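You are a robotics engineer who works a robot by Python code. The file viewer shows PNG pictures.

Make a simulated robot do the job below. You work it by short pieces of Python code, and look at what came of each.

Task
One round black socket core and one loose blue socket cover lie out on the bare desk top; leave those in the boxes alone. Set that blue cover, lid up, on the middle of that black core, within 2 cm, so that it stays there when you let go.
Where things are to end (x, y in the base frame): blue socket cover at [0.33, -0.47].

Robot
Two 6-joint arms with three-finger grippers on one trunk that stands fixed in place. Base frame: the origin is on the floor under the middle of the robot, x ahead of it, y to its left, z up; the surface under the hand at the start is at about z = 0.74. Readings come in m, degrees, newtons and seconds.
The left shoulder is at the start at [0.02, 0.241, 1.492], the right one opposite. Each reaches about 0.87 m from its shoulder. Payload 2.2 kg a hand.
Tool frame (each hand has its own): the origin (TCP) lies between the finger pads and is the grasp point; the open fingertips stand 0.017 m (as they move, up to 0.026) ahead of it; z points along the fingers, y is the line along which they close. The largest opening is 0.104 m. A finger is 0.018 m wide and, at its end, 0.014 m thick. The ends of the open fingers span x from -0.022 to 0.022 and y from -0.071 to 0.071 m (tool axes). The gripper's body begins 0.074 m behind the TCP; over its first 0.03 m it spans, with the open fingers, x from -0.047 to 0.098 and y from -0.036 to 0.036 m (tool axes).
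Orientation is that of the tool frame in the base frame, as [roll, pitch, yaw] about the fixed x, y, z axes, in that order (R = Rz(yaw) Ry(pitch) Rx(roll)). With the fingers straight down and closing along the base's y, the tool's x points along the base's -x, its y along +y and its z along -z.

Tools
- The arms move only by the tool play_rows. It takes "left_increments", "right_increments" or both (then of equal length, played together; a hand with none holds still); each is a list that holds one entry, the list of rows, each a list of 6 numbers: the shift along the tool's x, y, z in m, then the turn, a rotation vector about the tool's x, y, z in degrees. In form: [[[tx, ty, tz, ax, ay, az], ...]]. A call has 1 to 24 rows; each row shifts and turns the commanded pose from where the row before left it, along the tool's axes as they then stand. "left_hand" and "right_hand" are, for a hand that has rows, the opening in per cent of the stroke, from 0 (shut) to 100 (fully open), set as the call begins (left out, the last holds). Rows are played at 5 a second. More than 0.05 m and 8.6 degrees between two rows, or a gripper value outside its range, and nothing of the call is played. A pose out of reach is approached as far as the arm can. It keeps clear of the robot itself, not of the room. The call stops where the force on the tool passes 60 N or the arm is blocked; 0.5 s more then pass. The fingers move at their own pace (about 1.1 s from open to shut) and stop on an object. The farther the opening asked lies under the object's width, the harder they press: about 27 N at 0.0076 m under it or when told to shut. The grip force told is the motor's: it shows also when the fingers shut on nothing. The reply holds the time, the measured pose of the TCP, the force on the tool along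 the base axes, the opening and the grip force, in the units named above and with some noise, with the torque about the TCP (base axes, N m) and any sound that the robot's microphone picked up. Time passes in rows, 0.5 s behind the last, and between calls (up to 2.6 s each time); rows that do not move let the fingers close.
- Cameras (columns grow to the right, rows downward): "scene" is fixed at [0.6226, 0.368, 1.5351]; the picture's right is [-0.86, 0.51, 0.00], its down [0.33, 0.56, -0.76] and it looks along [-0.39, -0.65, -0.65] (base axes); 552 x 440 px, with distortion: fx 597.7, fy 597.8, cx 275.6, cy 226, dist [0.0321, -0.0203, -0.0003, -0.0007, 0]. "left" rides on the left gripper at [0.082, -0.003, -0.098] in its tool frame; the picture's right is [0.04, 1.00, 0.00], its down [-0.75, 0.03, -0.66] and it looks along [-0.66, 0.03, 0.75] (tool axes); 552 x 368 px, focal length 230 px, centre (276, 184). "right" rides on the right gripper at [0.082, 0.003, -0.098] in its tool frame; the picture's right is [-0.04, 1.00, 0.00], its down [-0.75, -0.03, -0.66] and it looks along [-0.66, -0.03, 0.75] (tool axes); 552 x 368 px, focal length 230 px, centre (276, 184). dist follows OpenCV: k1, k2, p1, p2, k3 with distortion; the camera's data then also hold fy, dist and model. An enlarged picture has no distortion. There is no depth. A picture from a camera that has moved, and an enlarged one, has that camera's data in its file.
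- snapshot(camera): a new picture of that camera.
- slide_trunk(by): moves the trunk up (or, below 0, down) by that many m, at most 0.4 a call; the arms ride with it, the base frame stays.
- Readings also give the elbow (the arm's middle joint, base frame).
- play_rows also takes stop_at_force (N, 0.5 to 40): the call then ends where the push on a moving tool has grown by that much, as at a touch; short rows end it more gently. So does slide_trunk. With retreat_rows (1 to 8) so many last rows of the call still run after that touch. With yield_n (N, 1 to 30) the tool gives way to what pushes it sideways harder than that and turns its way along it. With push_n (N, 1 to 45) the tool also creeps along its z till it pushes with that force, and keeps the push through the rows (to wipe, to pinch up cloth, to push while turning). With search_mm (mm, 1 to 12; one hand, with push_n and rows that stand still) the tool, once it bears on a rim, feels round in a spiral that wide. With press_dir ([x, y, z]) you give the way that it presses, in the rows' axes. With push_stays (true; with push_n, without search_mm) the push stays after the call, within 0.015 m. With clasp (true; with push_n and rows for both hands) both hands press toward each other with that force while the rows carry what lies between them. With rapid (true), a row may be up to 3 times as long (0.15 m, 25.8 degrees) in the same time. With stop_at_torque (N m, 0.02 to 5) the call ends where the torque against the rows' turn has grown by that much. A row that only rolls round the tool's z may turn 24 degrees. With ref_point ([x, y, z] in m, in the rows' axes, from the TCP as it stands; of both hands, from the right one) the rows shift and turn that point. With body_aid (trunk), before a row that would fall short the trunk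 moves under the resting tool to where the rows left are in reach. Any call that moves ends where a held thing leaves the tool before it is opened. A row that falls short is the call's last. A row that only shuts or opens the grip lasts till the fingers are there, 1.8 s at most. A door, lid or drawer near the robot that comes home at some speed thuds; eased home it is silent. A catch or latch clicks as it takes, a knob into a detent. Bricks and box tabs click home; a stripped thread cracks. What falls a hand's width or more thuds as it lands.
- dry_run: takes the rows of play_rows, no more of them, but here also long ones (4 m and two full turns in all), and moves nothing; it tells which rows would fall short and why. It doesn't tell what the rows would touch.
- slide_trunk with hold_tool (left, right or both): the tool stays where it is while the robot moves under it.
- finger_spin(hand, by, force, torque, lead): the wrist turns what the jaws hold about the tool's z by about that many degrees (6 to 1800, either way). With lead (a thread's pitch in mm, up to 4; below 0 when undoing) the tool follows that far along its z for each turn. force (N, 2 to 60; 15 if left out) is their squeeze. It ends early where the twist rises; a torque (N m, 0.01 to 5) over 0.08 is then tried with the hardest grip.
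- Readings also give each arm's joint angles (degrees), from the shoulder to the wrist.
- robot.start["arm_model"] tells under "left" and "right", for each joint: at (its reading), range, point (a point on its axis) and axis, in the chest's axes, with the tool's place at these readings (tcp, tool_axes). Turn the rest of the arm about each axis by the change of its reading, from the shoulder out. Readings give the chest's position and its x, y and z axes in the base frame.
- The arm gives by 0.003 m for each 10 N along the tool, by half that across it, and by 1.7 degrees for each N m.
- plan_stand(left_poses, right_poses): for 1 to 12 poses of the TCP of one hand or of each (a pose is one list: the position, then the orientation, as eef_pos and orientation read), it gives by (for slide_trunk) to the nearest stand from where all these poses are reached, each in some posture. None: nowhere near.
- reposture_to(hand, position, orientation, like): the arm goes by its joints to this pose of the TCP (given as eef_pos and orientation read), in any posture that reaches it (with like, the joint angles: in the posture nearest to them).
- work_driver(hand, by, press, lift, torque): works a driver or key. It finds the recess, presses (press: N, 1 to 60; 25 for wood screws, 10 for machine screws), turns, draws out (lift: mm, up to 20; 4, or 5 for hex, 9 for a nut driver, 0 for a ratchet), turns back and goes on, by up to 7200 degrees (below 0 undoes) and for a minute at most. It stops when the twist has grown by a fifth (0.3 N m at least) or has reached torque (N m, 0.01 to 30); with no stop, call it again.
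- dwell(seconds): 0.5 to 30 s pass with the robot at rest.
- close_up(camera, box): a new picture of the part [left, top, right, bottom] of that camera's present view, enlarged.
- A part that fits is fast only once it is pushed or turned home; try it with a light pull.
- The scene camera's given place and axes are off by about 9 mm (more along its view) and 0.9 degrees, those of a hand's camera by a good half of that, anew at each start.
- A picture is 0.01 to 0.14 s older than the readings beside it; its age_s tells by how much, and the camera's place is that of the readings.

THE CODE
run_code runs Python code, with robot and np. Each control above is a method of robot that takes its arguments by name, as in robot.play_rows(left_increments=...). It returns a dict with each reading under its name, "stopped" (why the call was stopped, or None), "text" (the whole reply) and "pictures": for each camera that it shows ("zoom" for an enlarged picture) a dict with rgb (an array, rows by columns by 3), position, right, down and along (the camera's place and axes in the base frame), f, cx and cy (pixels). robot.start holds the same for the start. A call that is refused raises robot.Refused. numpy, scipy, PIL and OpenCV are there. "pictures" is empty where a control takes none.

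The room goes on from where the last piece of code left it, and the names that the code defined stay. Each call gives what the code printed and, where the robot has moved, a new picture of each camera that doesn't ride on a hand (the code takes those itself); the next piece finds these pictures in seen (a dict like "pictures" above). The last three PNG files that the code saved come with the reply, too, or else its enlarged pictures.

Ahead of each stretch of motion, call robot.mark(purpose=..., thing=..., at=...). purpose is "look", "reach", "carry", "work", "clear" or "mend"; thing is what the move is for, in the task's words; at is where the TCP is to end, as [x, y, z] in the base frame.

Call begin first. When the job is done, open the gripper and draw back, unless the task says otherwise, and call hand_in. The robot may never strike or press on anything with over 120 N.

Request:
begin()

```text
The code runs in /workdir/runs/start0.
clock: 0.0
left_eef_pos: [0.5005, 0.2415, 0.9714]
left_orientation: [-179.9, 0.0, 180.0]
left_force: [0.0, 0.6, 0.2]
left_moment: [0.0, -0.02, -0.04]
left_width: 0.104
left_finger_force: 0.1
left_joint angles: [23.0, 0.0, 0.0, 72.0, 0.0, -94.9, 0.0]
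left_elbow: [0.1809, 0.2408, 1.1907]
right_eef_pos: [0.3135, -0.3277, 0.9728]
right_orientation: [-180.0, 0.0, -180.0]
right_force: [0.1, 0.3, 0.7]
right_moment: [0.01, 0.0, 0.01]
right_width: 0.1041
right_finger_force: 0.1
right_joint angles: [-9.4, 18.8, 0.0, 109.0, 18.7, -98.6, 6.0]
right_elbow: [-0.0023, -0.3516, 1.1648]
trunk travel left (down, up): [-0.684, 0.058]
chest position: [0.0012, 0.0006, 1.4917]
chest axes: [[1.0, -0.0002, -0.0011], [0.0002, 1.0, 0.0], [0.0011, 0.0, 1.0]]
at 0 s; pictures: scene
```

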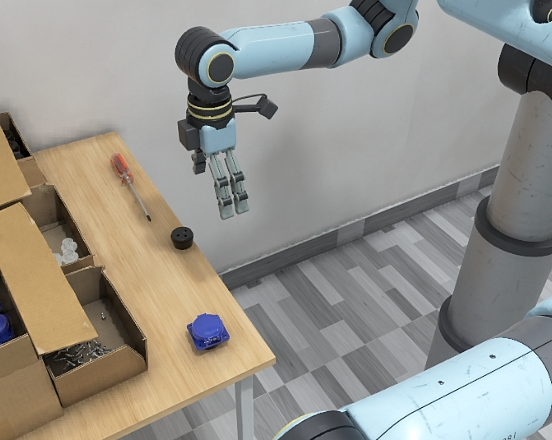

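```python
from PIL import Image
print(robot.start.keys())
sc=robot.start['pictures']['scene']
print({k:v for k,v in sc.items() if k!='rgb'})
a=robot.close_up(camera='scene',box=[170,295,250,365])
b=robot.close_up(camera='scene',box=[150,210,215,265])
c=robot.snapshot(camera='right')
print(c['text'])
for n,r in (('a',a),('b',b),('c',c)):
    for k,p in r['pictures'].items():
        print(n,k,{kk:v for kk,v in p.items() if kk!='rgb'},p['rgb'].shape)
        Image.fromarray(p['rgb']).save(n+'.png')
```

```text
dict_keys(['stopped', 'text', 'clock', 'left_eef_pos', 'left_orientation', 'left_force', 'left_moment', 'left_width', 'left_finger_force', 'left_joint angles', 'left_elbow', 'right_eef_pos', 'right_orientation', 'right_force', 'right_moment', 'right_width', 'right_finger_force', 'right_joint angles', 'right_elbow', 'trunk travel left (down, up)', 'chest position', 'chest axes', 'pictures', 'arm_model'])
{'position': array([0.6226, 0.368 , 1.5351]), 'right': array([-0.8604,  0.5096,  0.    ]), 'down': array([ 0.3317,  0.5602, -0.759 ]), 'along': array([-0.3868, -0.6531, -0.651 ]), 'f': 597.7, 'cx': 275.6, 'cy': 226.0, 'fy': 597.8, 'dist': array([ 0.0321, -0.0203, -0.0003, -0.0007,  0.    ]), 'model': 'radial', 'age_s': 0.109}
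taken
a zoom {'position': array([0.6226, 0.368 , 1.5351]), 'right': array([-0.8604,  0.5096,  0.    ]), 'down': array([ 0.3317,  0.5602, -0.759 ]), 'along': array([-0.3868, -0.6531, -0.651 ]), 'f': 3785.8, 'cx': 690.5, 'cy': -436.2, 'age_s': 0.109} (443, 552, 3)
b zoom {'position': array([0.6226, 0.368 , 1.5351]), 'right': array([-0.8604,  0.5096,  0.    ]), 'down': array([ 0.3317,  0.5602, -0.759 ]), 'along': array([-0.3868, -0.6531, -0.651 ]), 'f': 4819.7, 'cx': 1025.5, 'cy': 128.8, 'age_s': 0.109} (443, 552, 3)
c right {'position': array([ 0.233 , -0.3247,  1.0695]), 'right': array([0.0397, 0.9992, 0.0016]), 'down': array([ 0.7549, -0.031 ,  0.6551]), 'along': array([ 0.6547, -0.0248, -0.7556]), 'f': 230.3, 'cx': 276.0, 'cy': 184.0, 'age_s': 0.118} (368, 552, 3)
at 0 s; pictures: a.png, b.png, c.png
```

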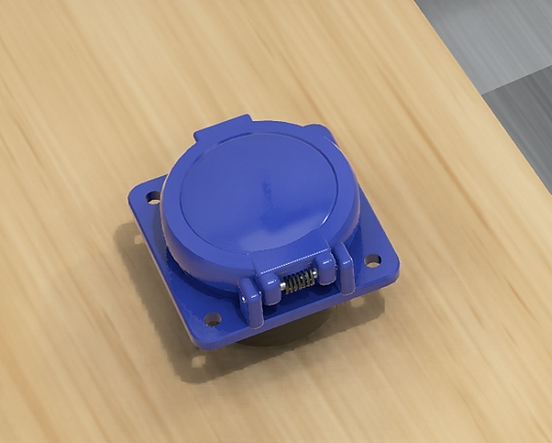

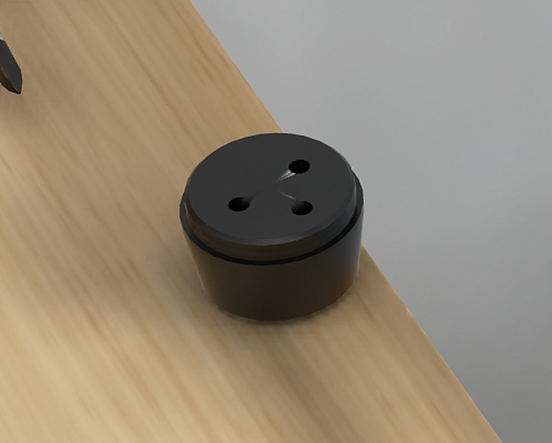

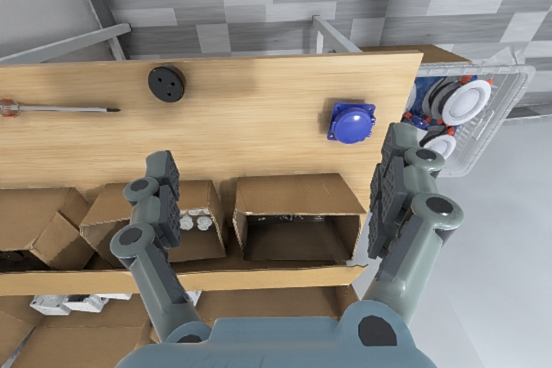

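```python
d=robot.close_up(camera='right',box=[306,92,398,153])
e=robot.close_up(camera='right',box=[120,53,212,114])
f=robot.snapshot(camera='left')
for n,r in (('d',d),('e',e),('f',f)):
    for k,p in r['pictures'].items():
        print(n,k,{kk:v for kk,v in p.items() if kk!='rgb'},p['rgb'].shape)
        Image.fromarray(p['rgb']).save(n+'.png')
```

```text
d zoom {'position': array([ 0.233 , -0.3247,  1.0695]), 'right': array([0.0397, 0.9992, 0.0016]), 'down': array([ 0.7549, -0.031 ,  0.6551]), 'along': array([ 0.6547, -0.0248, -0.7556]), 'f': 1381.8, 'cx': -180.0, 'cy': 553.0, 'age_s': 0.118} (368, 552, 3)
e zoom {'position': array([ 0.233 , -0.3247,  1.0695]), 'right': array([0.0397, 0.9992, 0.0016]), 'down': array([ 0.7549, -0.031 ,  0.6551]), 'along': array([ 0.6547, -0.0248, -0.7556]), 'f': 1381.8, 'cx': 936.0, 'cy': 787.0, 'age_s': 0.118} (368, 552, 3)
f left {'position': array([0.4184, 0.2382, 1.07  ]), 'right': array([-4.050e-02,  9.992e-01, -9.000e-04]), 'down': array([0.7539, 0.0311, 0.6563]), 'along': array([ 0.6558,  0.0259, -0.7545]), 'f': 230.3, 'cx': 276.0, 'cy': 184.0, 'age_s': 0.122} (368, 552, 3)
at 0 s; pictures: d.png, e.png, f.png
```

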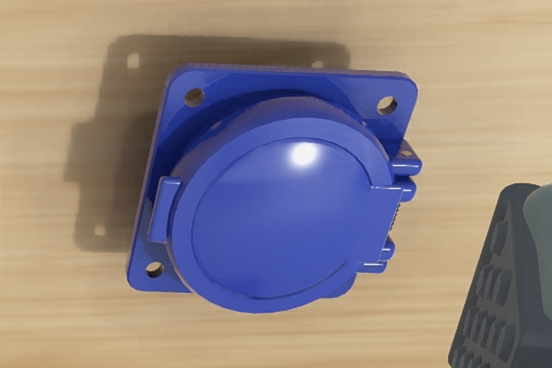

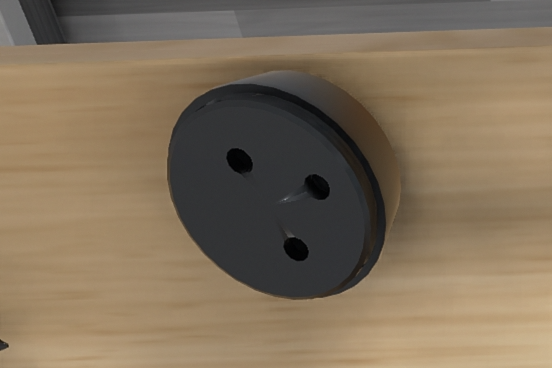

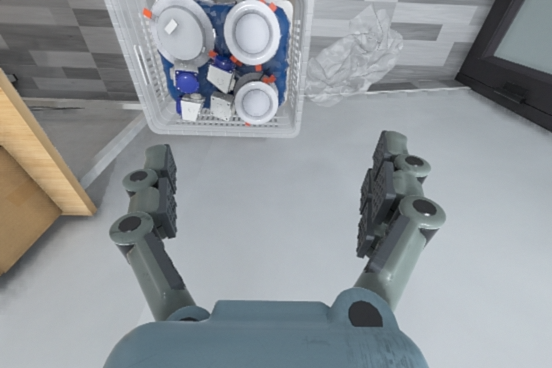

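```python
A=a['pictures']['zoom'];B=b['pictures']['zoom'];D=d['pictures']['zoom'];E=e['pictures']['zoom']
def ray(p,u,v):
    r=p['along']+p['right']*(u-p['cx'])/p['f']+p['down']*(v-p['cy'])/p.get('fy',p['f'])
    return p['position'],r/np.linalg.norm(r)
def tri(*rs):
    M=np.zeros((3,3));bb=np.zeros(3)
    for o,r in rs:
        P=np.eye(3)-np.outer(r,r);M+=P;bb+=P@o
    x=np.linalg.solve(M,bb)
    return x,[round(float(np.linalg.norm(np.cross(x-o,r))),4) for o,r in rs]
def onz(p,u,v,z):
    o,r=ray(p,u,v);return o+r*(z-o[2])/r[2]
def proj(p,x):
    q=np.array(x)-p['position'];return np.array([p['cx']+p['f']*q@p['right']/(q@p['along']),p['cy']+p['f']*q@p['down']/(q@p['along'])])
np.set_printoptions(precision=4,suppress=True)
print('cover')
print(tri(ray(A,373,261),ray(D,387,104)))
print(tri(ray(A,153,198),ray(D,154,269)))
print('lid centre',tri(ray(A,259,193),ray(D,281,218)))
print('core')
for s,t in (((299,166),(239,161)),((302,208),(316,187)),((239,204),(295,249))):
    print(tri(ray(B,*s),ray(E,*t)))
# desk corner
C=c['pictures']['right']
print('desk corner',tri(ray(sc,275,358),ray(C,422,53)))
for z in (0.74,0.75,0.76,0.77):
    print(z,[onz(D,*q,z) for q in ((195,97),(387,104),(154,269))],[onz(A,*q,z) for q in ((212,319),(373,261),(153,198))])
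```

```text
cover
(array([ 0.3715, -0.204 ,  0.7667]), [0.006, 0.006])
(array([ 0.412 , -0.2516,  0.7659]), [0.0058, 0.0058])
lid centre (array([ 0.3916, -0.2277,  0.7806]), [0.0058, 0.0058])
core
(array([ 0.3216, -0.4785,  0.7635]), [0.0049, 0.0049])
(array([ 0.3274, -0.4638,  0.7639]), [0.0048, 0.0048])
(array([ 0.34  , -0.4728,  0.7638]), [0.0048, 0.0048])
desk corner (array([ 0.3124, -0.1444,  0.7392]), [0.0068, 0.0068])
0.74 [array([ 0.3742, -0.2377,  0.74  ]), array([ 0.3779, -0.1901,  0.74  ]), array([ 0.4215, -0.2421,  0.74  ])] [array([ 0.4126, -0.2322,  0.74  ]), array([ 0.3677, -0.2279,  0.74  ]), array([ 0.409 , -0.2774,  0.74  ])]
0.75 [array([ 0.3699, -0.2403,  0.75  ]), array([ 0.3735, -0.1942,  0.75  ]), array([ 0.4158, -0.2446,  0.75  ])] [array([ 0.4153, -0.2247,  0.75  ]), array([ 0.3709, -0.2204,  0.75  ]), array([ 0.4117, -0.2692,  0.75  ])]
0.76 [array([ 0.3657, -0.2429,  0.76  ]), array([ 0.3691, -0.1983,  0.76  ]), array([ 0.4101, -0.2471,  0.76  ])] [array([ 0.4179, -0.2171,  0.76  ]), array([ 0.3741, -0.2129,  0.76  ]), array([ 0.4143, -0.2611,  0.76  ])]
0.77 [array([ 0.3614, -0.2456,  0.77  ]), array([ 0.3647, -0.2024,  0.77  ]), array([ 0.4044, -0.2496,  0.77  ])] [array([ 0.4206, -0.2096,  0.77  ]), array([ 0.3773, -0.2054,  0.77  ]), array([ 0.417, -0.253,  0.77 ])]
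at 0 s; pictures: none, as the robot has not moved
```

```python
import cv2
def show(p,name,box=None,s=2,g=1.0):
    im=p['rgb'] if isinstance(p,dict) else p
    if box: im=im[box[1]:box[3],box[0]:box[2]]
    im=(255*(im/255.)**g).astype(np.uint8)
    im=cv2.resize(im,None,fx=s,fy=s,interpolation=cv2.INTER_CUBIC)
    Image.fromarray(im).save(name)
show(A,'a2.png',[100,90,420,400],3,0.6)
show(B,'b2.png',[150,110,400,340],3,0.6)
show(sc,'s2.png',None,2,1)
for k,v in robot.start['arm_model']['right'].items(): print(k,v)
print('box front',onz(C,237,178,0.74),onz(C,340,173,0.74))
print('box corner top',tri(ray(sc,146,339),ray(C,366,212)))
```

```text
at [-9.43, 18.79, 0.0, 108.95, 18.71, -98.55, 6.01]
range [[-66.0, 170.0], [-23.0, 147.0], [0.0, 0.0], [2.0, 144.0], [-164.0, 164.0], [-115.0, 115.0], [-172.0, 172.0]]
point [[0.0196, -0.1701, 0.0003], [0.0196, -0.2411, 0.0003], [0.0036, -0.2743, -0.0959], [-0.0035, -0.3517, -0.3253], [0.1015, -0.3503, -0.3387], [0.3133, -0.3278, -0.3066], [0.3133, -0.3278, -0.3616]]
axis [[0.0, -1.0, 0.0], [-0.9865, 0.0, 0.1635], [0.0, 0.0, 0.0], [0.0526, -0.9467, 0.3177], [0.9833, 0.1046, 0.1487], [0.1057, -0.9944, 0.0006], [0.0001, -0.0006, -1.0]]
slides [False, False, False, False, False, False, False]
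tcp [0.3133, -0.3279, -0.5188]
tool_axes [[-1.0, -0.0009, -0.0001], [-0.0009, 1.0, -0.0006], [0.0001, -0.0006, -1.0]]
box front [ 0.5008 -0.4071  0.74  ] [ 0.4968 -0.2181  0.74  ]
box corner top (array([ 0.499 , -0.2033,  0.8389]), [0.0052, 0.0052])
at 0 s; pictures: a2.png, b2.png, s2.png
```

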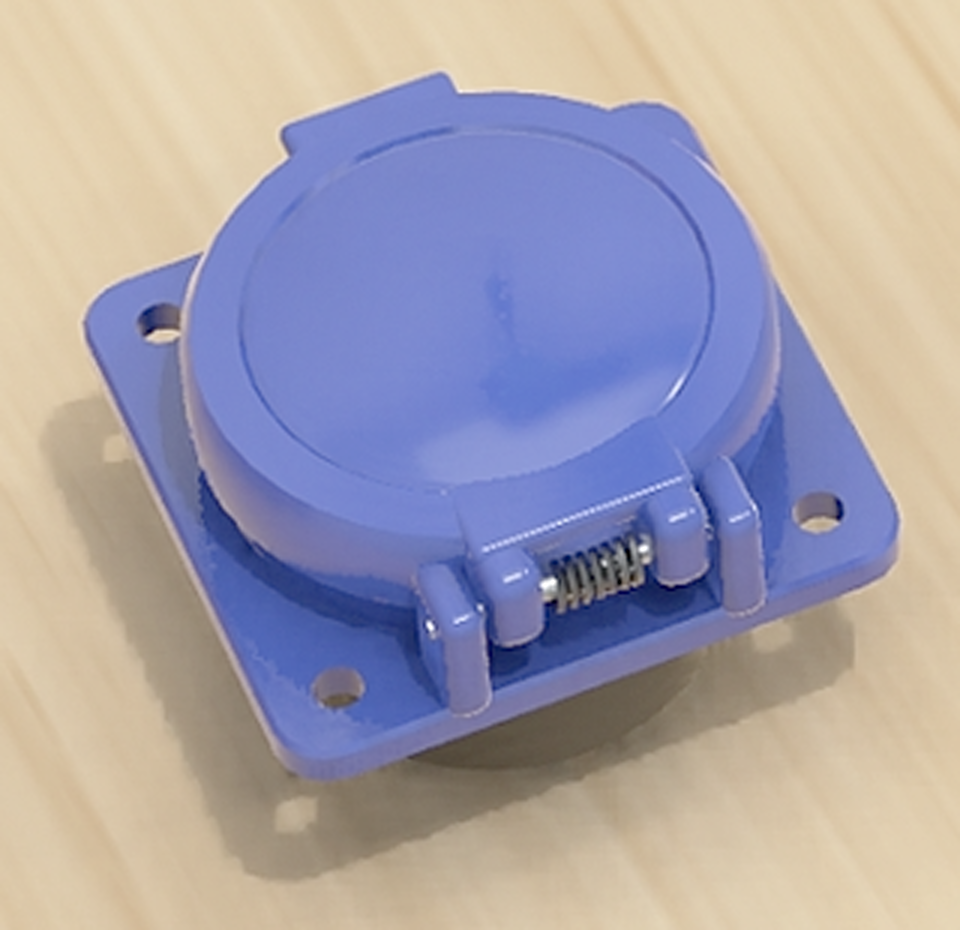

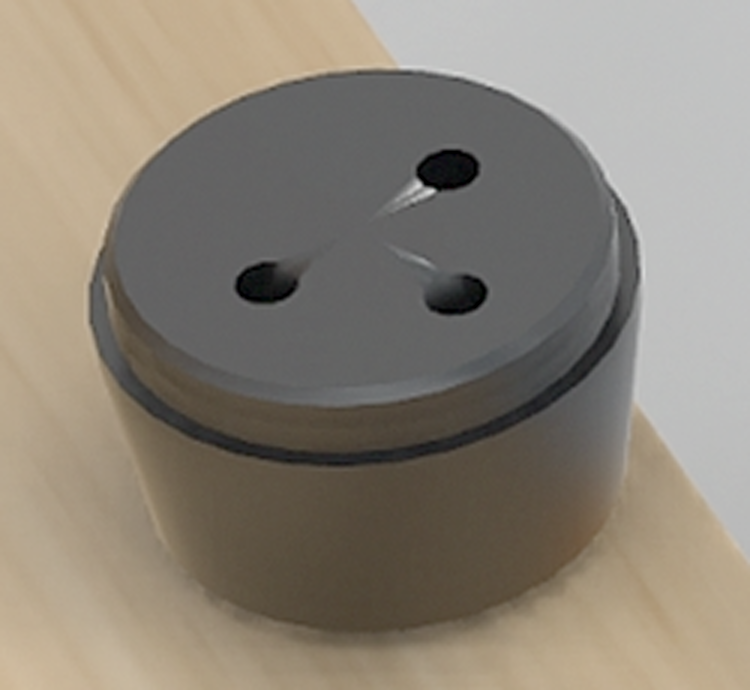

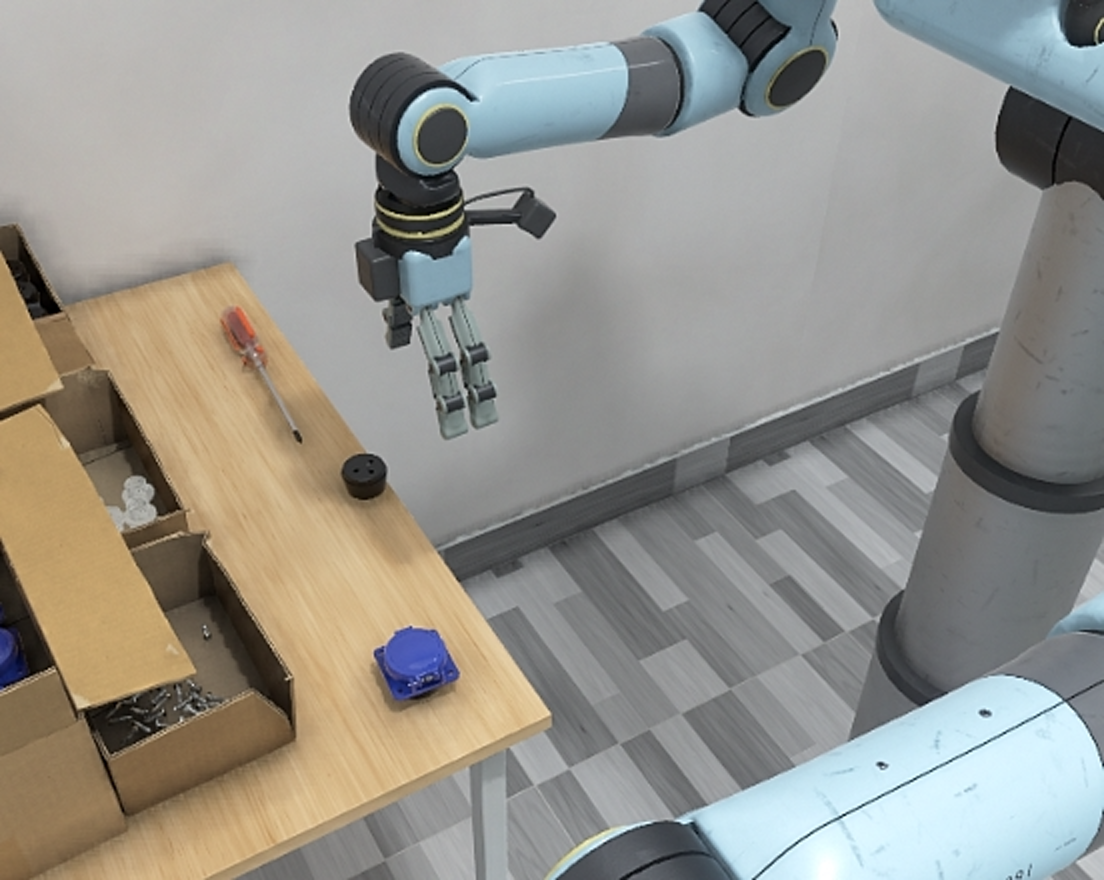

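```python
from scipy.spatial.transform import Rotation as Rot, Slerp
from scipy.optimize import least_squares
def a2(u,v): return (100+(u+.5)/3-.5,90+(v+.5)/3-.5)
def b2(u,v): return (150+(u+.5)/3-.5,110+(v+.5)/3-.5)
zf=0.762
H=[onz(A,*a2(*q),zf) for q in ((163,323),(818,512),(338,688))]
cen=(H[0]+H[1])/2
print('centre',cen,np.linalg.norm(H[0]-H[2]),np.linalg.norm(H[1]-H[2]),np.degrees(np.arctan2(*(H[2]-H[1])[1::-1])),np.degrees(np.arctan2(*(H[2]-H[0])[1::-1])))
print('edges',[onz(A,*a2(*q),zf)-cen for q in ((100,360),(255,700),(800,335),(890,500))])
arc=[(410,757),(450,767),(500,770),(550,765),(600,750),(650,722),(685,690),(698,665)]
s=least_squares(lambda x:[np.linalg.norm((onz(A,*a2(*q),zf-x[0])-cen)[:2])-x[1] for q in arc],[0.02,0.02]);print('stub h,r',s.x,s.fun)
lid=[(240,320),(300,190),(480,127),(650,178),(714,290),(680,390),(440,490),(290,425)]
s=least_squares(lambda x:[np.linalg.norm((onz(A,*a2(*q),zf+x[0])-cen)[:2])-x[1] for q in lid],[0.02,0.02]);print('lid h,r',s.x,s.fun)
zc=0.765
cc=np.mean([onz(B,*b2(*q),zc) for q in ((447,170),(266,283),(455,294))],0);print(cc)
top=[(115,230),(200,115),(380,70),(540,115),(606,210),(520,345),(340,388),(180,345)]
print([round(np.linalg.norm(onz(B,*b2(*q),zc)-cc),4) for q in top])
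arc=[(160,535),(220,592),(300,624),(380,631),(470,618),(560,575),(615,515)]
s=least_squares(lambda x:[np.linalg.norm((onz(B,*b2(*q),zc-x[0])-cc)[:2])-x[1] for q in arc],[0.02,0.02]);print('core h,r',s.x,s.fun)

def Rof(o): return Rot.from_euler('xyz',o,degrees=True)
cmd={'p':np.array(robot.start['right_eef_pos'],float),'R':Rof(robot.start['right_orientation'])}
def rows_for(poses):
    p,R=cmd['p'],cmd['R'];rows=[]
    for q,S in poses:
        rows.append([float(x) for x in np.r_[R.inv().apply(q-p),(R.inv()*S).as_rotvec(degrees=True)]]);p,R=q,S
    return rows
def ease(n,k=0.25):
    t=(np.arange(n)+.5)/n; v=np.minimum(1,np.minimum(t,1-t)/k); return np.cumsum(v)/v.sum()
def bez(P,t):
    P=[np.array(x,float) for x in P]
    while len(P)>1: P=[(1-t)*x+t*y for x,y in zip(P,P[1:])]
    return P[0]
def path(ctrl,R1,n,k=0.25):
    sl=Slerp([0,1],Rot.concatenate([cmd['R'],R1]))
    T=np.linspace(0,1,200);Q=np.array([bez([cmd['p']]+ctrl,t) for t in T])
    L=np.r_[0,np.cumsum(np.linalg.norm(np.diff(Q,axis=0),axis=1))];L/=L[-1]
    return [(bez([cmd['p']]+ctrl,np.interp(s,L,T)),sl(min(1,s))) for s in ease(n,k)]
def play(poses,**kw):
    r=robot.play_rows(right_increments=[rows_for(poses)],**kw)
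    cmd['p'],cmd['R']=poses[-1]
    print(r['text']);return r
Rg=Rof([180,0,-95])
P1=path([[0.385,-0.228,0.93],[0.390,-0.223,0.835]],Rg,14)
print(np.abs(np.array(rows_for(P1))).max(0))
print(robot.dry_run(right_increments=[rows_for(P1+[(np.array([0.39,-0.223,0.772]),Rg),(np.array([0.39,-0.223,0.83]),Rg),(np.array([0.33,-0.47,0.83]),Rg),(np.array([0.33,-0.47,0.79]),Rg)])])['text'])
```

```text
centre [ 0.3947 -0.2356  0.762 ] 0.04415492062334417 0.04379346654489199 -5.095048544229202 85.03474514212088
edges [array([ 0.0264, -0.0229,  0.    ]), array([ 0.0303,  0.0176, -0.    ]), array([-0.0274,  0.0057,  0.    ]), array([-0.0258,  0.0259,  0.    ])]
stub h,r [0.0247 0.019 ] [-0.0002 -0.0001 -0.0001  0.      0.0002  0.0002  0.0002 -0.0002]
lid h,r [0.015  0.0202] [-0.0001  0.0005 -0.0002 -0.0003  0.0003  0.0004  0.     -0.0005]
[ 0.3322 -0.4761  0.765 ]
[np.float64(0.0225), np.float64(0.0239), np.float64(0.0224), np.float64(0.0194), np.float64(0.0176), np.float64(0.0166), np.float64(0.0169), np.float64(0.0193)]
core h,r [0.0217 0.0213] [ 0.0009  0.0008  0.0009  0.0006  0.0001 -0.001  -0.0024]
[0.014  0.012  0.0181 0.     0.     8.0405]
every row is in reach
at 0 s; pictures: scene
```

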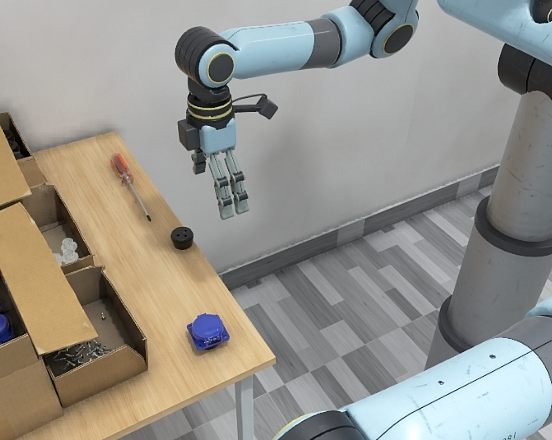

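```python
robot.mark(purpose='reach',thing='blue socket cover',at=[0.388,-0.224,0.774])
P1=path([[0.385,-0.228,0.93],[0.388,-0.224,0.83]],Rg,14)
r1=play(P1,right_hand=80)
g=robot.snapshot(camera='right')['pictures']['right']
show(g,'g.png',None,2)
u,v=proj(g,[0.388,-0.224,0.77]);print(u,v)
G=robot.close_up(camera='right',box=[int(u-75),int(v-50),int(u+75),int(v+50)])['pictures']['zoom']
show(G,'G.png',None,2)
```

```text
clock: 3.2
left_eef_pos: [0.5007, 0.2415, 0.971]
left_orientation: [-179.9, 0.0, 180.0]
left_force: [0.6, 0.0, -0.4]
left_moment: [-0.01, -0.01, 0.05]
left_width: 0.104
left_finger_force: 0.0
left_joint angles: [23.1, 0.0, 0.0, 71.8, 0.0, -94.8, 0.0]
left_elbow: [0.1809, 0.2408, 1.1907]
right_eef_pos: [0.3898, -0.2232, 0.8278]
right_orientation: [179.7, -0.1, -95.1]
right_force: [-0.8, -0.4, 0.0]
right_moment: [0.0, -0.02, -0.02]
right_width: 0.0828
right_finger_force: 0.1
right_joint angles: [7.1, -2.0, 0.0, 67.3, -2.2, -74.7, -84.1]
right_elbow: [0.0915, -0.2291, 1.1553]
right joints allow a turn about the tool's z of: [250.0, -80.0]
trunk travel left (down, up): [-0.684, 0.058]
chest position: [0.0012, 0.0007, 1.4917]
chest axes: [[1.0, 0.0, -0.001], [0.0, 1.0, 0.0], [0.001, 0.0, 1.0]]
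277.05436962228475 129.57653457668476
at 3 s; pictures: scene, g.png, G.png
```

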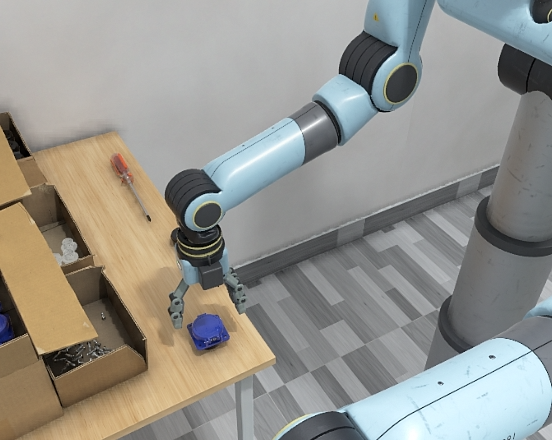

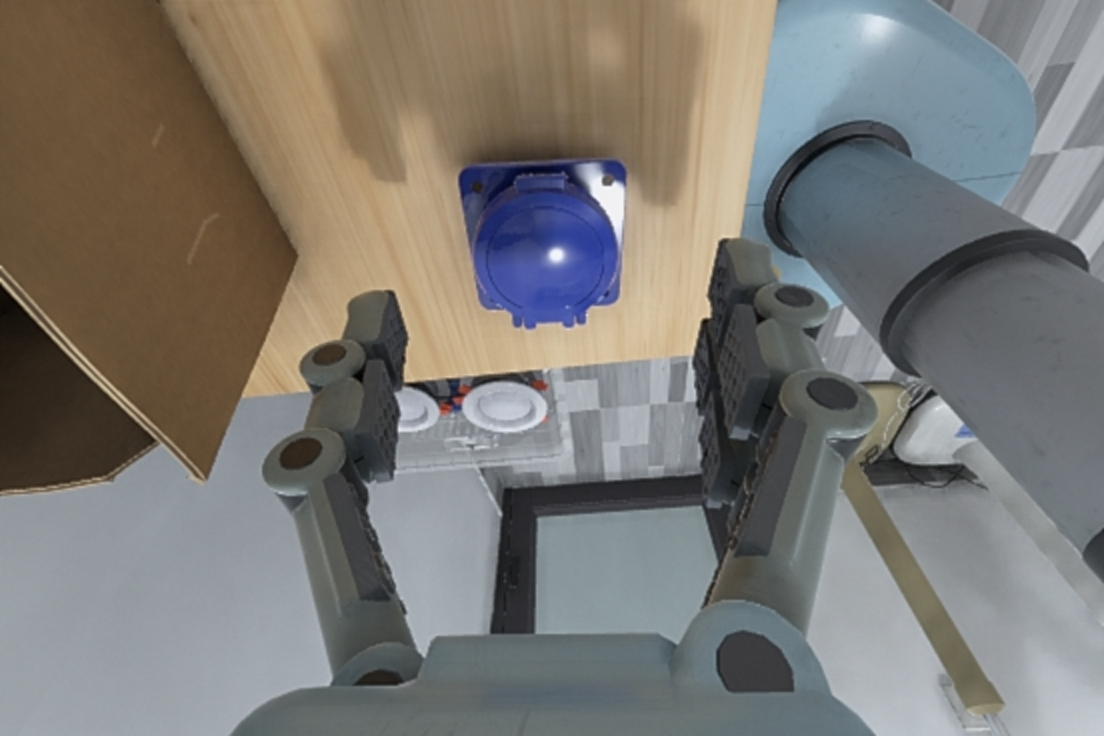

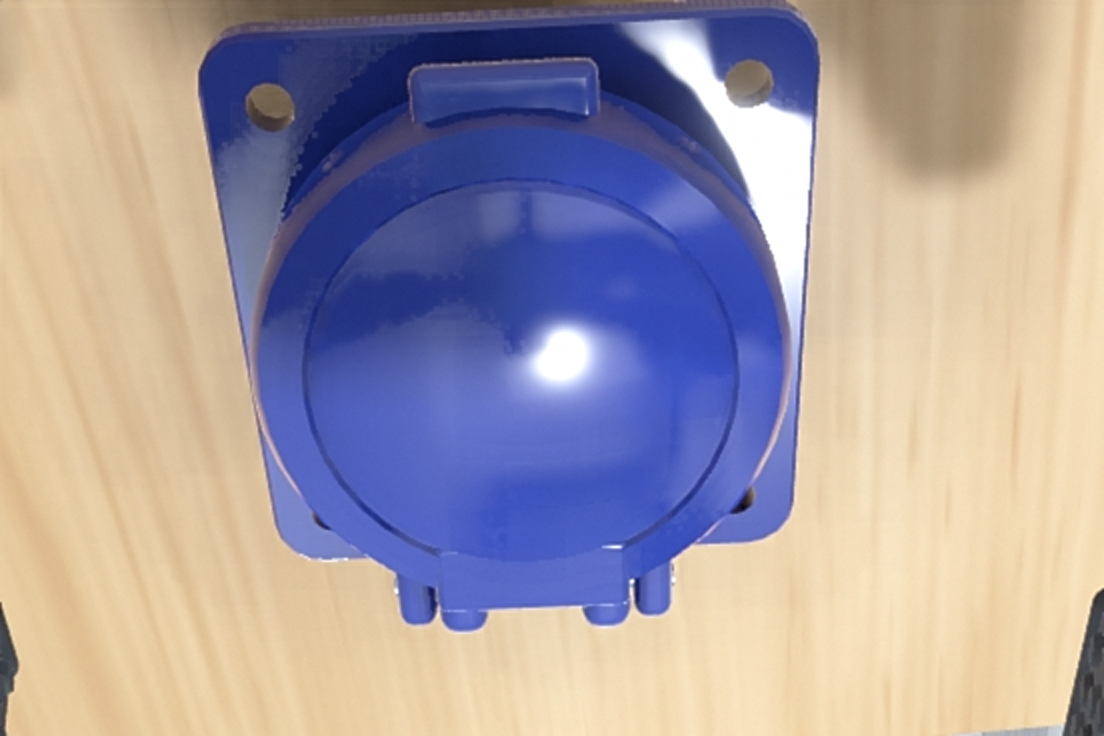

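```python
def h2(u,v): return ((u+.5)/2-.5,(v+.5)/2-.5)
print({k:v for k,v in G.items() if k!='rgb'})
p1=tri(ray(G,*h2(270,107)),ray(D,154,269));p2=tri(ray(G,*h2(749,83)),ray(D,195,97));p3=tri(ray(G,*h2(735,498)),ray(D,387,104))
print(p1,p2,p3)
for z in (0.76,0.765,0.77):
    q=[onz(G,*h2(*x),z) for x in ((270,107),(749,83),(735,498),(332,516))]
    print(z,np.mean(q,0),[round(np.linalg.norm(q[i]-q[i-1]),4) for i in range(4)],np.degrees(np.arctan2(*(q[0]-q[1])[1::-1])))
S=robot.close_up(camera='scene',box=[155,270,265,358])['pictures']['zoom']
im=cv2.resize(S['rgb'],None,fx=2,fy=2,interpolation=cv2.INTER_CUBIC)
pt=np.array(r1['right_eef_pos']);Rt=Rof(r1['right_orientation']);w=r1['right_width']/2
img=cv2.resize(g['rgb'],None,fx=2,fy=2,interpolation=cv2.INTER_CUBIC)
for x,y in ((0.022,w),(-0.022,w),(0.004,w),(-0.004,w),(0.009,-w),(-0.009,-w)):
    X=pt+Rt.apply([x,y,0.021])
    cv2.circle(im,tuple(int(t) for t in proj(S,X)*2),3,(255,0,0),-1)
    cv2.circle(img,tuple(int(t) for t in proj(g,X)*2),3,(255,0,0),-1)
Image.fromarray(im).save('S.png');Image.fromarray(img).save('g2.png')
```

```text
{'position': array([ 0.3789, -0.3052,  0.9253]), 'right': array([-0.9917,  0.1288,  0.0042]), 'down': array([0.0999, 0.7476, 0.6566]), 'along': array([ 0.0815,  0.6515, -0.7542]), 'f': 847.5, 'cx': 272.3, 'cy': 386.4, 'age_s': 0.121}
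(array([ 0.4139, -0.2465,  0.7525]), [0.0012, 0.0012]) (array([ 0.3662, -0.2439,  0.7575]), [0.0016, 0.0016]) (array([ 0.3702, -0.1977,  0.7567]), [0.0007, 0.0007])
0.76 [ 0.3911 -0.2254  0.76  ] [np.float64(0.0462), np.float64(0.046), np.float64(0.0461), np.float64(0.0459)] -4.6650984851751085
0.765 [ 0.3907 -0.2278  0.765 ] [np.float64(0.0448), np.float64(0.0446), np.float64(0.0447), np.float64(0.0445)] -4.665098485175073
0.77 [ 0.3903 -0.2302  0.77  ] [np.float64(0.0434), np.float64(0.0432), np.float64(0.0433), np.float64(0.0431)] -4.665098485175067
at 3 s; pictures: S.png, g2.png
```

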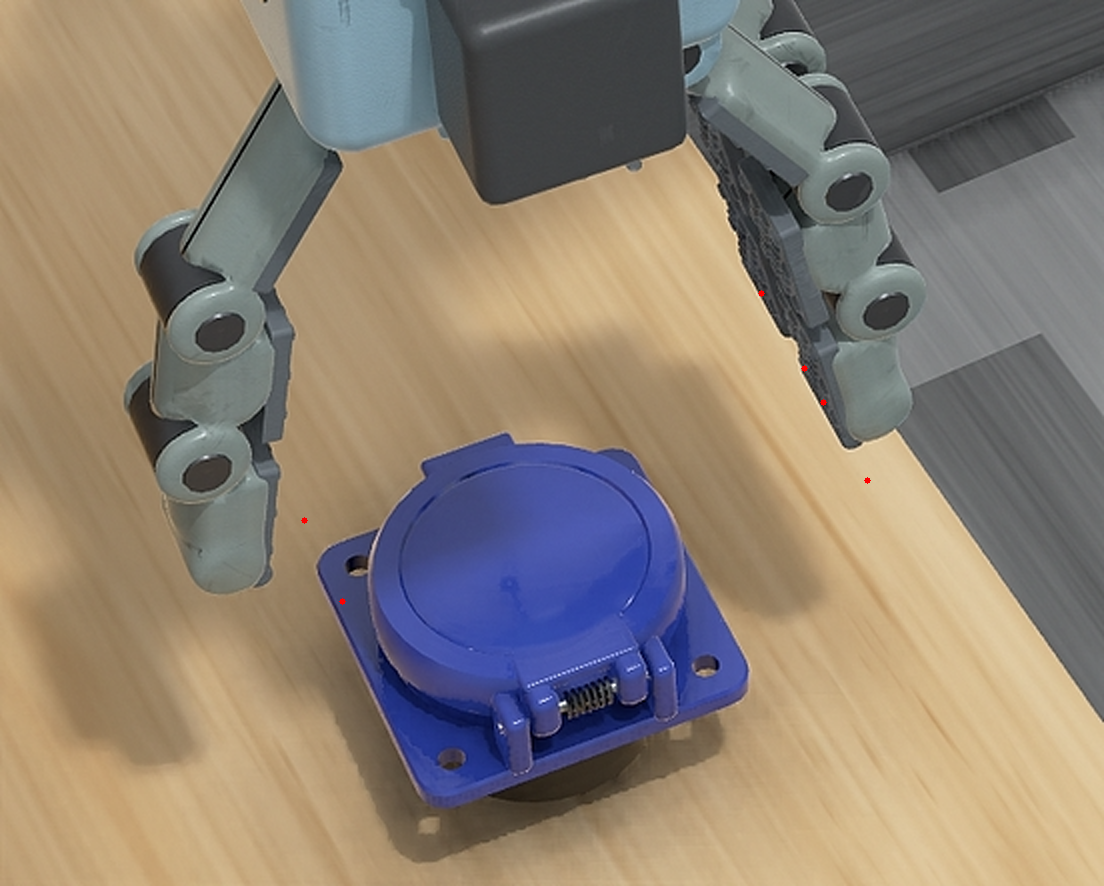

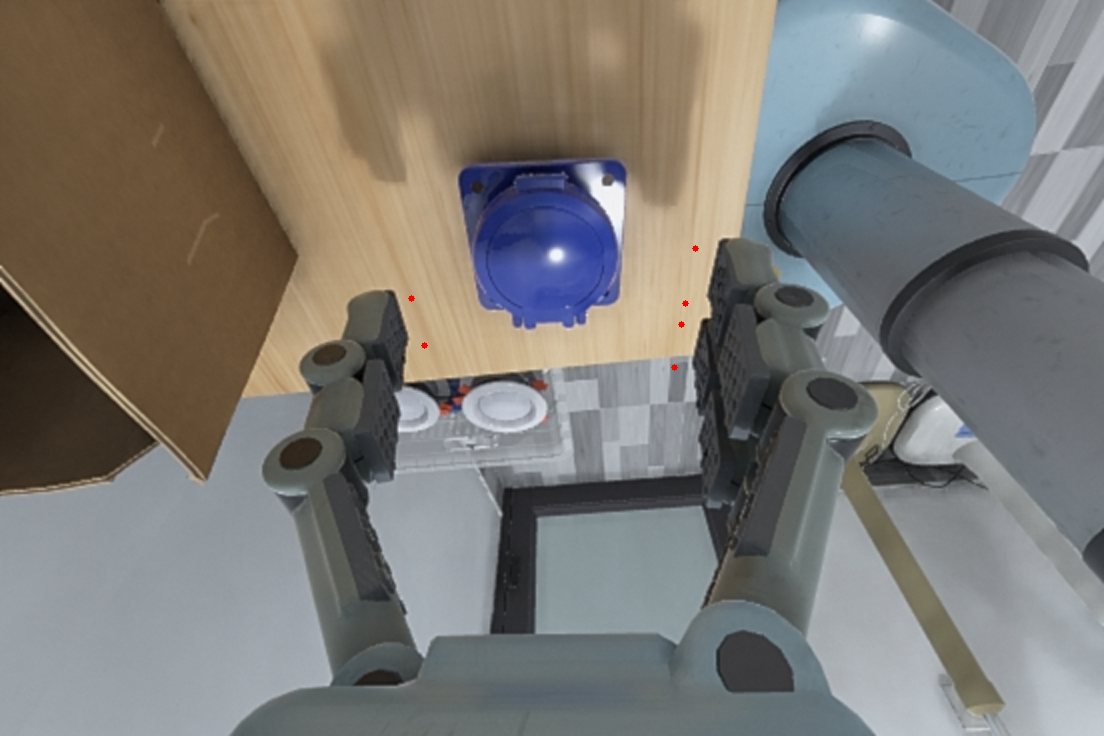

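```python
cmd['p']=np.array([0.3892,-0.2237,0.8276])
robot.mark(purpose='reach',thing='blue socket cover',at=[0.3905,-0.2247,0.775])
r2=play(path([[0.3905,-0.2247,0.775]],Rg,6))
r3=robot.play_rows(right_increments=[[[0,0,0,0,0,0]]*2],right_hand=42);print(r3['text'])
g=robot.snapshot(camera='right')['pictures']['right']
show(g,'g.png',None,2)
S=robot.close_up(camera='scene',box=[155,280,265,368])['pictures']['zoom']
show(S,'S.png',None,2)
```

```text
clock: 4.9
left_eef_pos: [0.5008, 0.2415, 0.9709]
left_orientation: [-179.9, 0.0, 180.0]
left_force: [0.1, 0.4, -0.1]
left_moment: [0.01, -0.03, 0.01]
left_width: 0.104
left_finger_force: 0.0
left_joint angles: [23.0, 0.0, 0.0, 71.8, 0.0, -94.8, 0.0]
left_elbow: [0.1809, 0.2408, 1.1907]
right_eef_pos: [0.3897, -0.2262, 0.7768]
right_orientation: [179.6, -0.1, -95.2]
right_force: [0.9, -0.2, -0.7]
right_moment: [0.0, 0.01, 0.0]
right_width: 0.0828
right_finger_force: 0.0
right_joint angles: [12.7, -1.6, 0.0, 49.5, -1.8, -62.4, -83.6]
right_elbow: [0.123, -0.2338, 1.1615]
right joints allow a turn about the tool's z of: [250.0, -80.0]
trunk travel left (down, up): [-0.684, 0.058]
chest position: [0.0014, 0.0007, 1.4917]
chest axes: [[1.0, 0.0, -0.0012], [0.0, 1.0, 0.0], [0.0012, 0.0, 1.0]]
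clock: 5.8
left_eef_pos: [0.5008, 0.2415, 0.971]
left_orientation: [-179.9, 0.0, 180.0]
left_force: [0.3, 0.4, -0.2]
left_mean force: [0.28, 0.28, 0.03]
left_moment: [0.0, -0.03, 0.02]
left_width: 0.104
left_finger_force: 0.0
left_joint angles: [23.1, 0.0, 0.0, 71.8, 0.0, -94.8, 0.0]
left_elbow: [0.1809, 0.2408, 1.1907]
right_eef_pos: [0.3897, -0.2254, 0.7759]
right_orientation: [179.6, -0.1, -95.2]
right_force: [-0.2, -0.5, 1.2]
right_mean force: [0.14, -0.01, 0.21]
right_moment: [-0.04, -0.02, -0.01]
right_width: 0.0559
right_finger_force: 27.4
right_joint angles: [12.6, -1.6, 0.0, 49.6, -1.9, -62.4, -83.6]
right_elbow: [0.124, -0.2287, 1.1636]
right joints allow a turn about the tool's z of: [250.0, -80.0]
trunk travel left (down, up): [-0.684, 0.058]
chest position: [0.0013, 0.0007, 1.4917]
chest axes: [[1.0, 0.0, -0.0012], [0.0, 1.0, 0.0], [0.0012, 0.0, 1.0]]
at 6 s; pictures: scene, g.png, S.png
```

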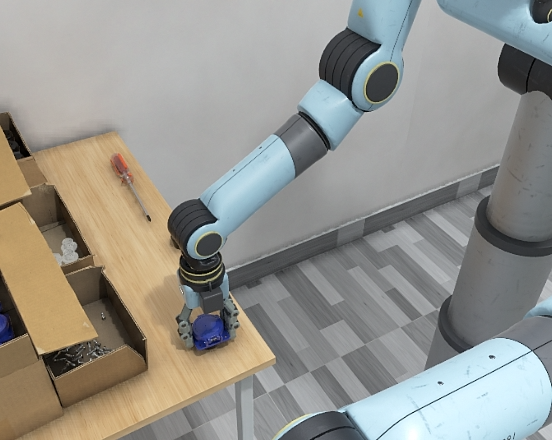

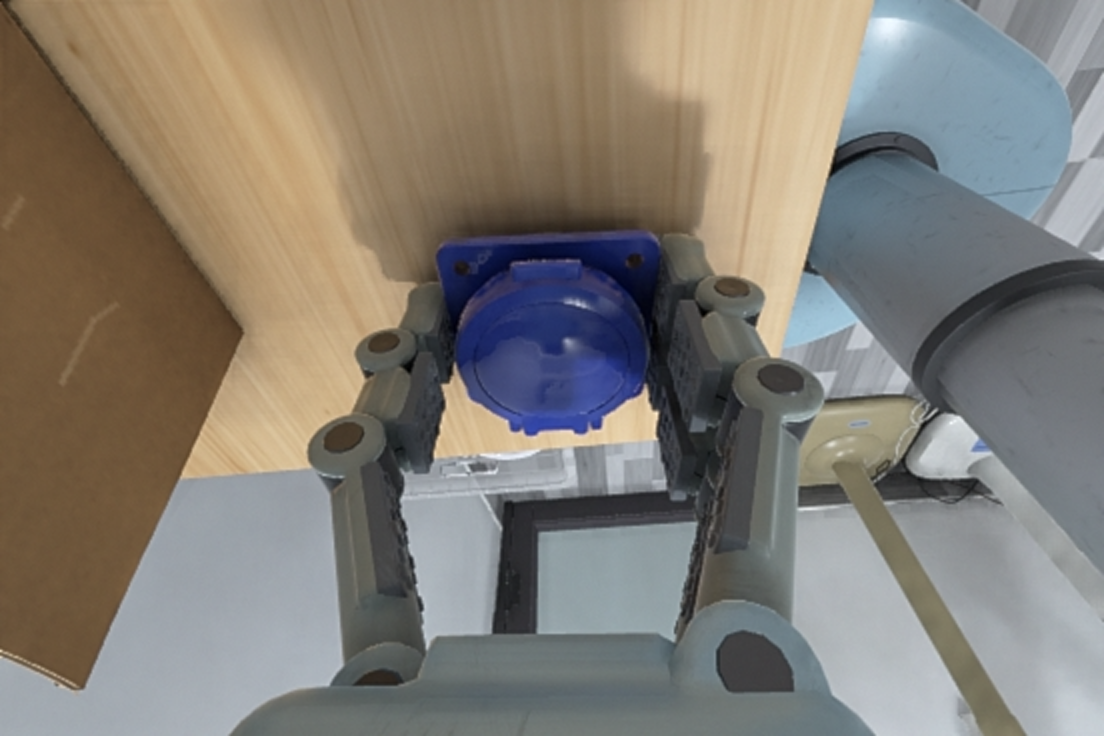

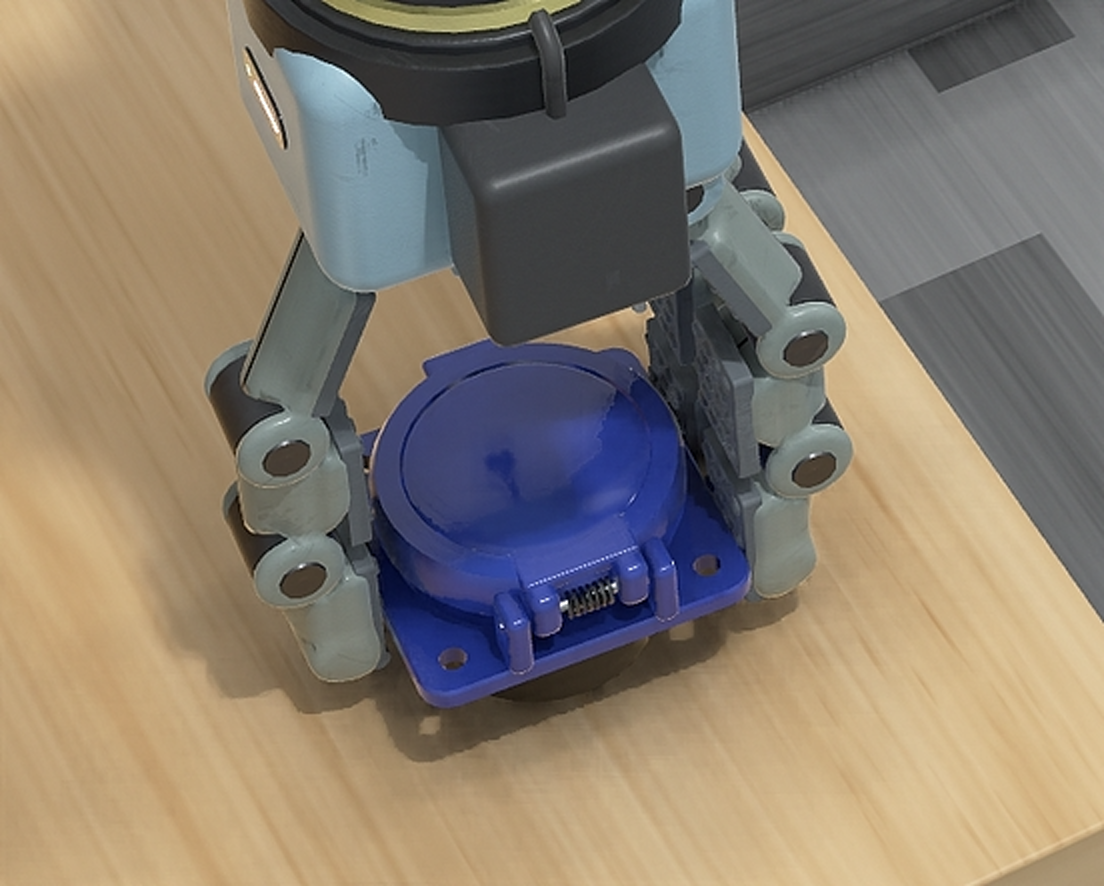

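```python
def circ(P):
    P=np.array(P)[:,:2];s=least_squares(lambda x:np.linalg.norm(P-x[:2],axis=1)-x[2],np.r_[P.mean(0),0.02]);return s.x,np.abs(s.fun).max()
cB=circ([onz(B,*b2(*q),0.765) for q in top]);print('scene',cB)
off=cB[0][:2]-cc[:2]
hE=np.mean([onz(E,*q,0.765) for q in ((239,161),(316,187),(295,249))],0)
print('hand',hE[:2]+off)
HA=[onz(A,*a2(*q),0.765) for q in ((163,323),(818,512))];print('scene cover',np.mean(HA,0))
g_grasp=g
robot.mark(purpose='carry',thing='blue socket cover',at=[0.33,-0.47,0.801])
P2=path([[0.3905,-0.2247,0.86],[0.38,-0.27,0.85],[0.33,-0.47,0.87],[0.33,-0.47,0.826]],Rg,16,0.3)
print(np.array([p for p,_ in P2]))
r4=play(P2)
g=robot.snapshot(camera='right')['pictures']['right']
show(g,'g.png',None,2)
G=robot.close_up(camera='right',box=[201,70,351,170])['pictures']['zoom']
show(G,'G.png',None,2,0.7)
S=robot.close_up(camera='scene',box=[130,175,230,255])['pictures']['zoom']
show(S,'S.png',None,2,0.7)
```

```text
scene (array([ 0.3332, -0.4797,  0.0196]), np.float64(0.0006863816055678075))
hand [ 0.3267 -0.4705]
scene cover [ 0.3955 -0.2333  0.765 ]
[[ 0.3905 -0.2247  0.7779]
 [ 0.3904 -0.2251  0.7864]
 [ 0.39   -0.227   0.8005]
 [ 0.3882 -0.2344  0.8188]
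 [ 0.3837 -0.2531  0.8353]
 [ 0.3776 -0.278   0.8447]
 [ 0.3712 -0.3041  0.8497]
 [ 0.3647 -0.3305  0.8523]
 [ 0.3581 -0.357   0.8534]
 [ 0.3515 -0.3836  0.8532]
 [ 0.3449 -0.4101  0.8516]
 [ 0.3388 -0.4347  0.8481]
 [ 0.3342 -0.4533  0.8429]
 [ 0.3312 -0.4653  0.8359]
 [ 0.3301 -0.4697  0.8288]
 [ 0.33   -0.47    0.826 ]]
clock: 9.4
left_eef_pos: [0.5008, 0.2414, 0.9709]
left_orientation: [-179.9, 0.0, 180.0]
left_force: [0.0, 0.5, -0.4]
left_moment: [0.01, 0.04, -0.01]
left_width: 0.104
left_finger_force: 0.1
left_joint angles: [23.0, 0.0, 0.0, 71.8, 0.0, -94.8, 0.0]
left_elbow: [0.1809, 0.2408, 1.1907]
right_eef_pos: [0.3304, -0.471, 0.8278]
right_orientation: [179.9, -0.1, -94.7]
right_force: [1.1, -0.7, -0.8]
right_moment: [0.01, -0.01, 0.0]
right_width: 0.0559
right_finger_force: 26.8
right_joint angles: [1.1, 26.7, 0.0, 63.6, 28.9, -67.7, -97.7]
right_elbow: [0.0552, -0.3959, 1.1863]
right joints allow a turn about the tool's z of: [270.0, -70.0]
trunk travel left (down, up): [-0.684, 0.058]
chest position: [0.0014, 0.0005, 1.4917]
chest axes: [[1.0, 0.0, -0.0012], [0.0, 1.0, 0.0001], [0.0012, -0.0001, 1.0]]
at 9 s; pictures: scene, g.png, G.png, S.png
```

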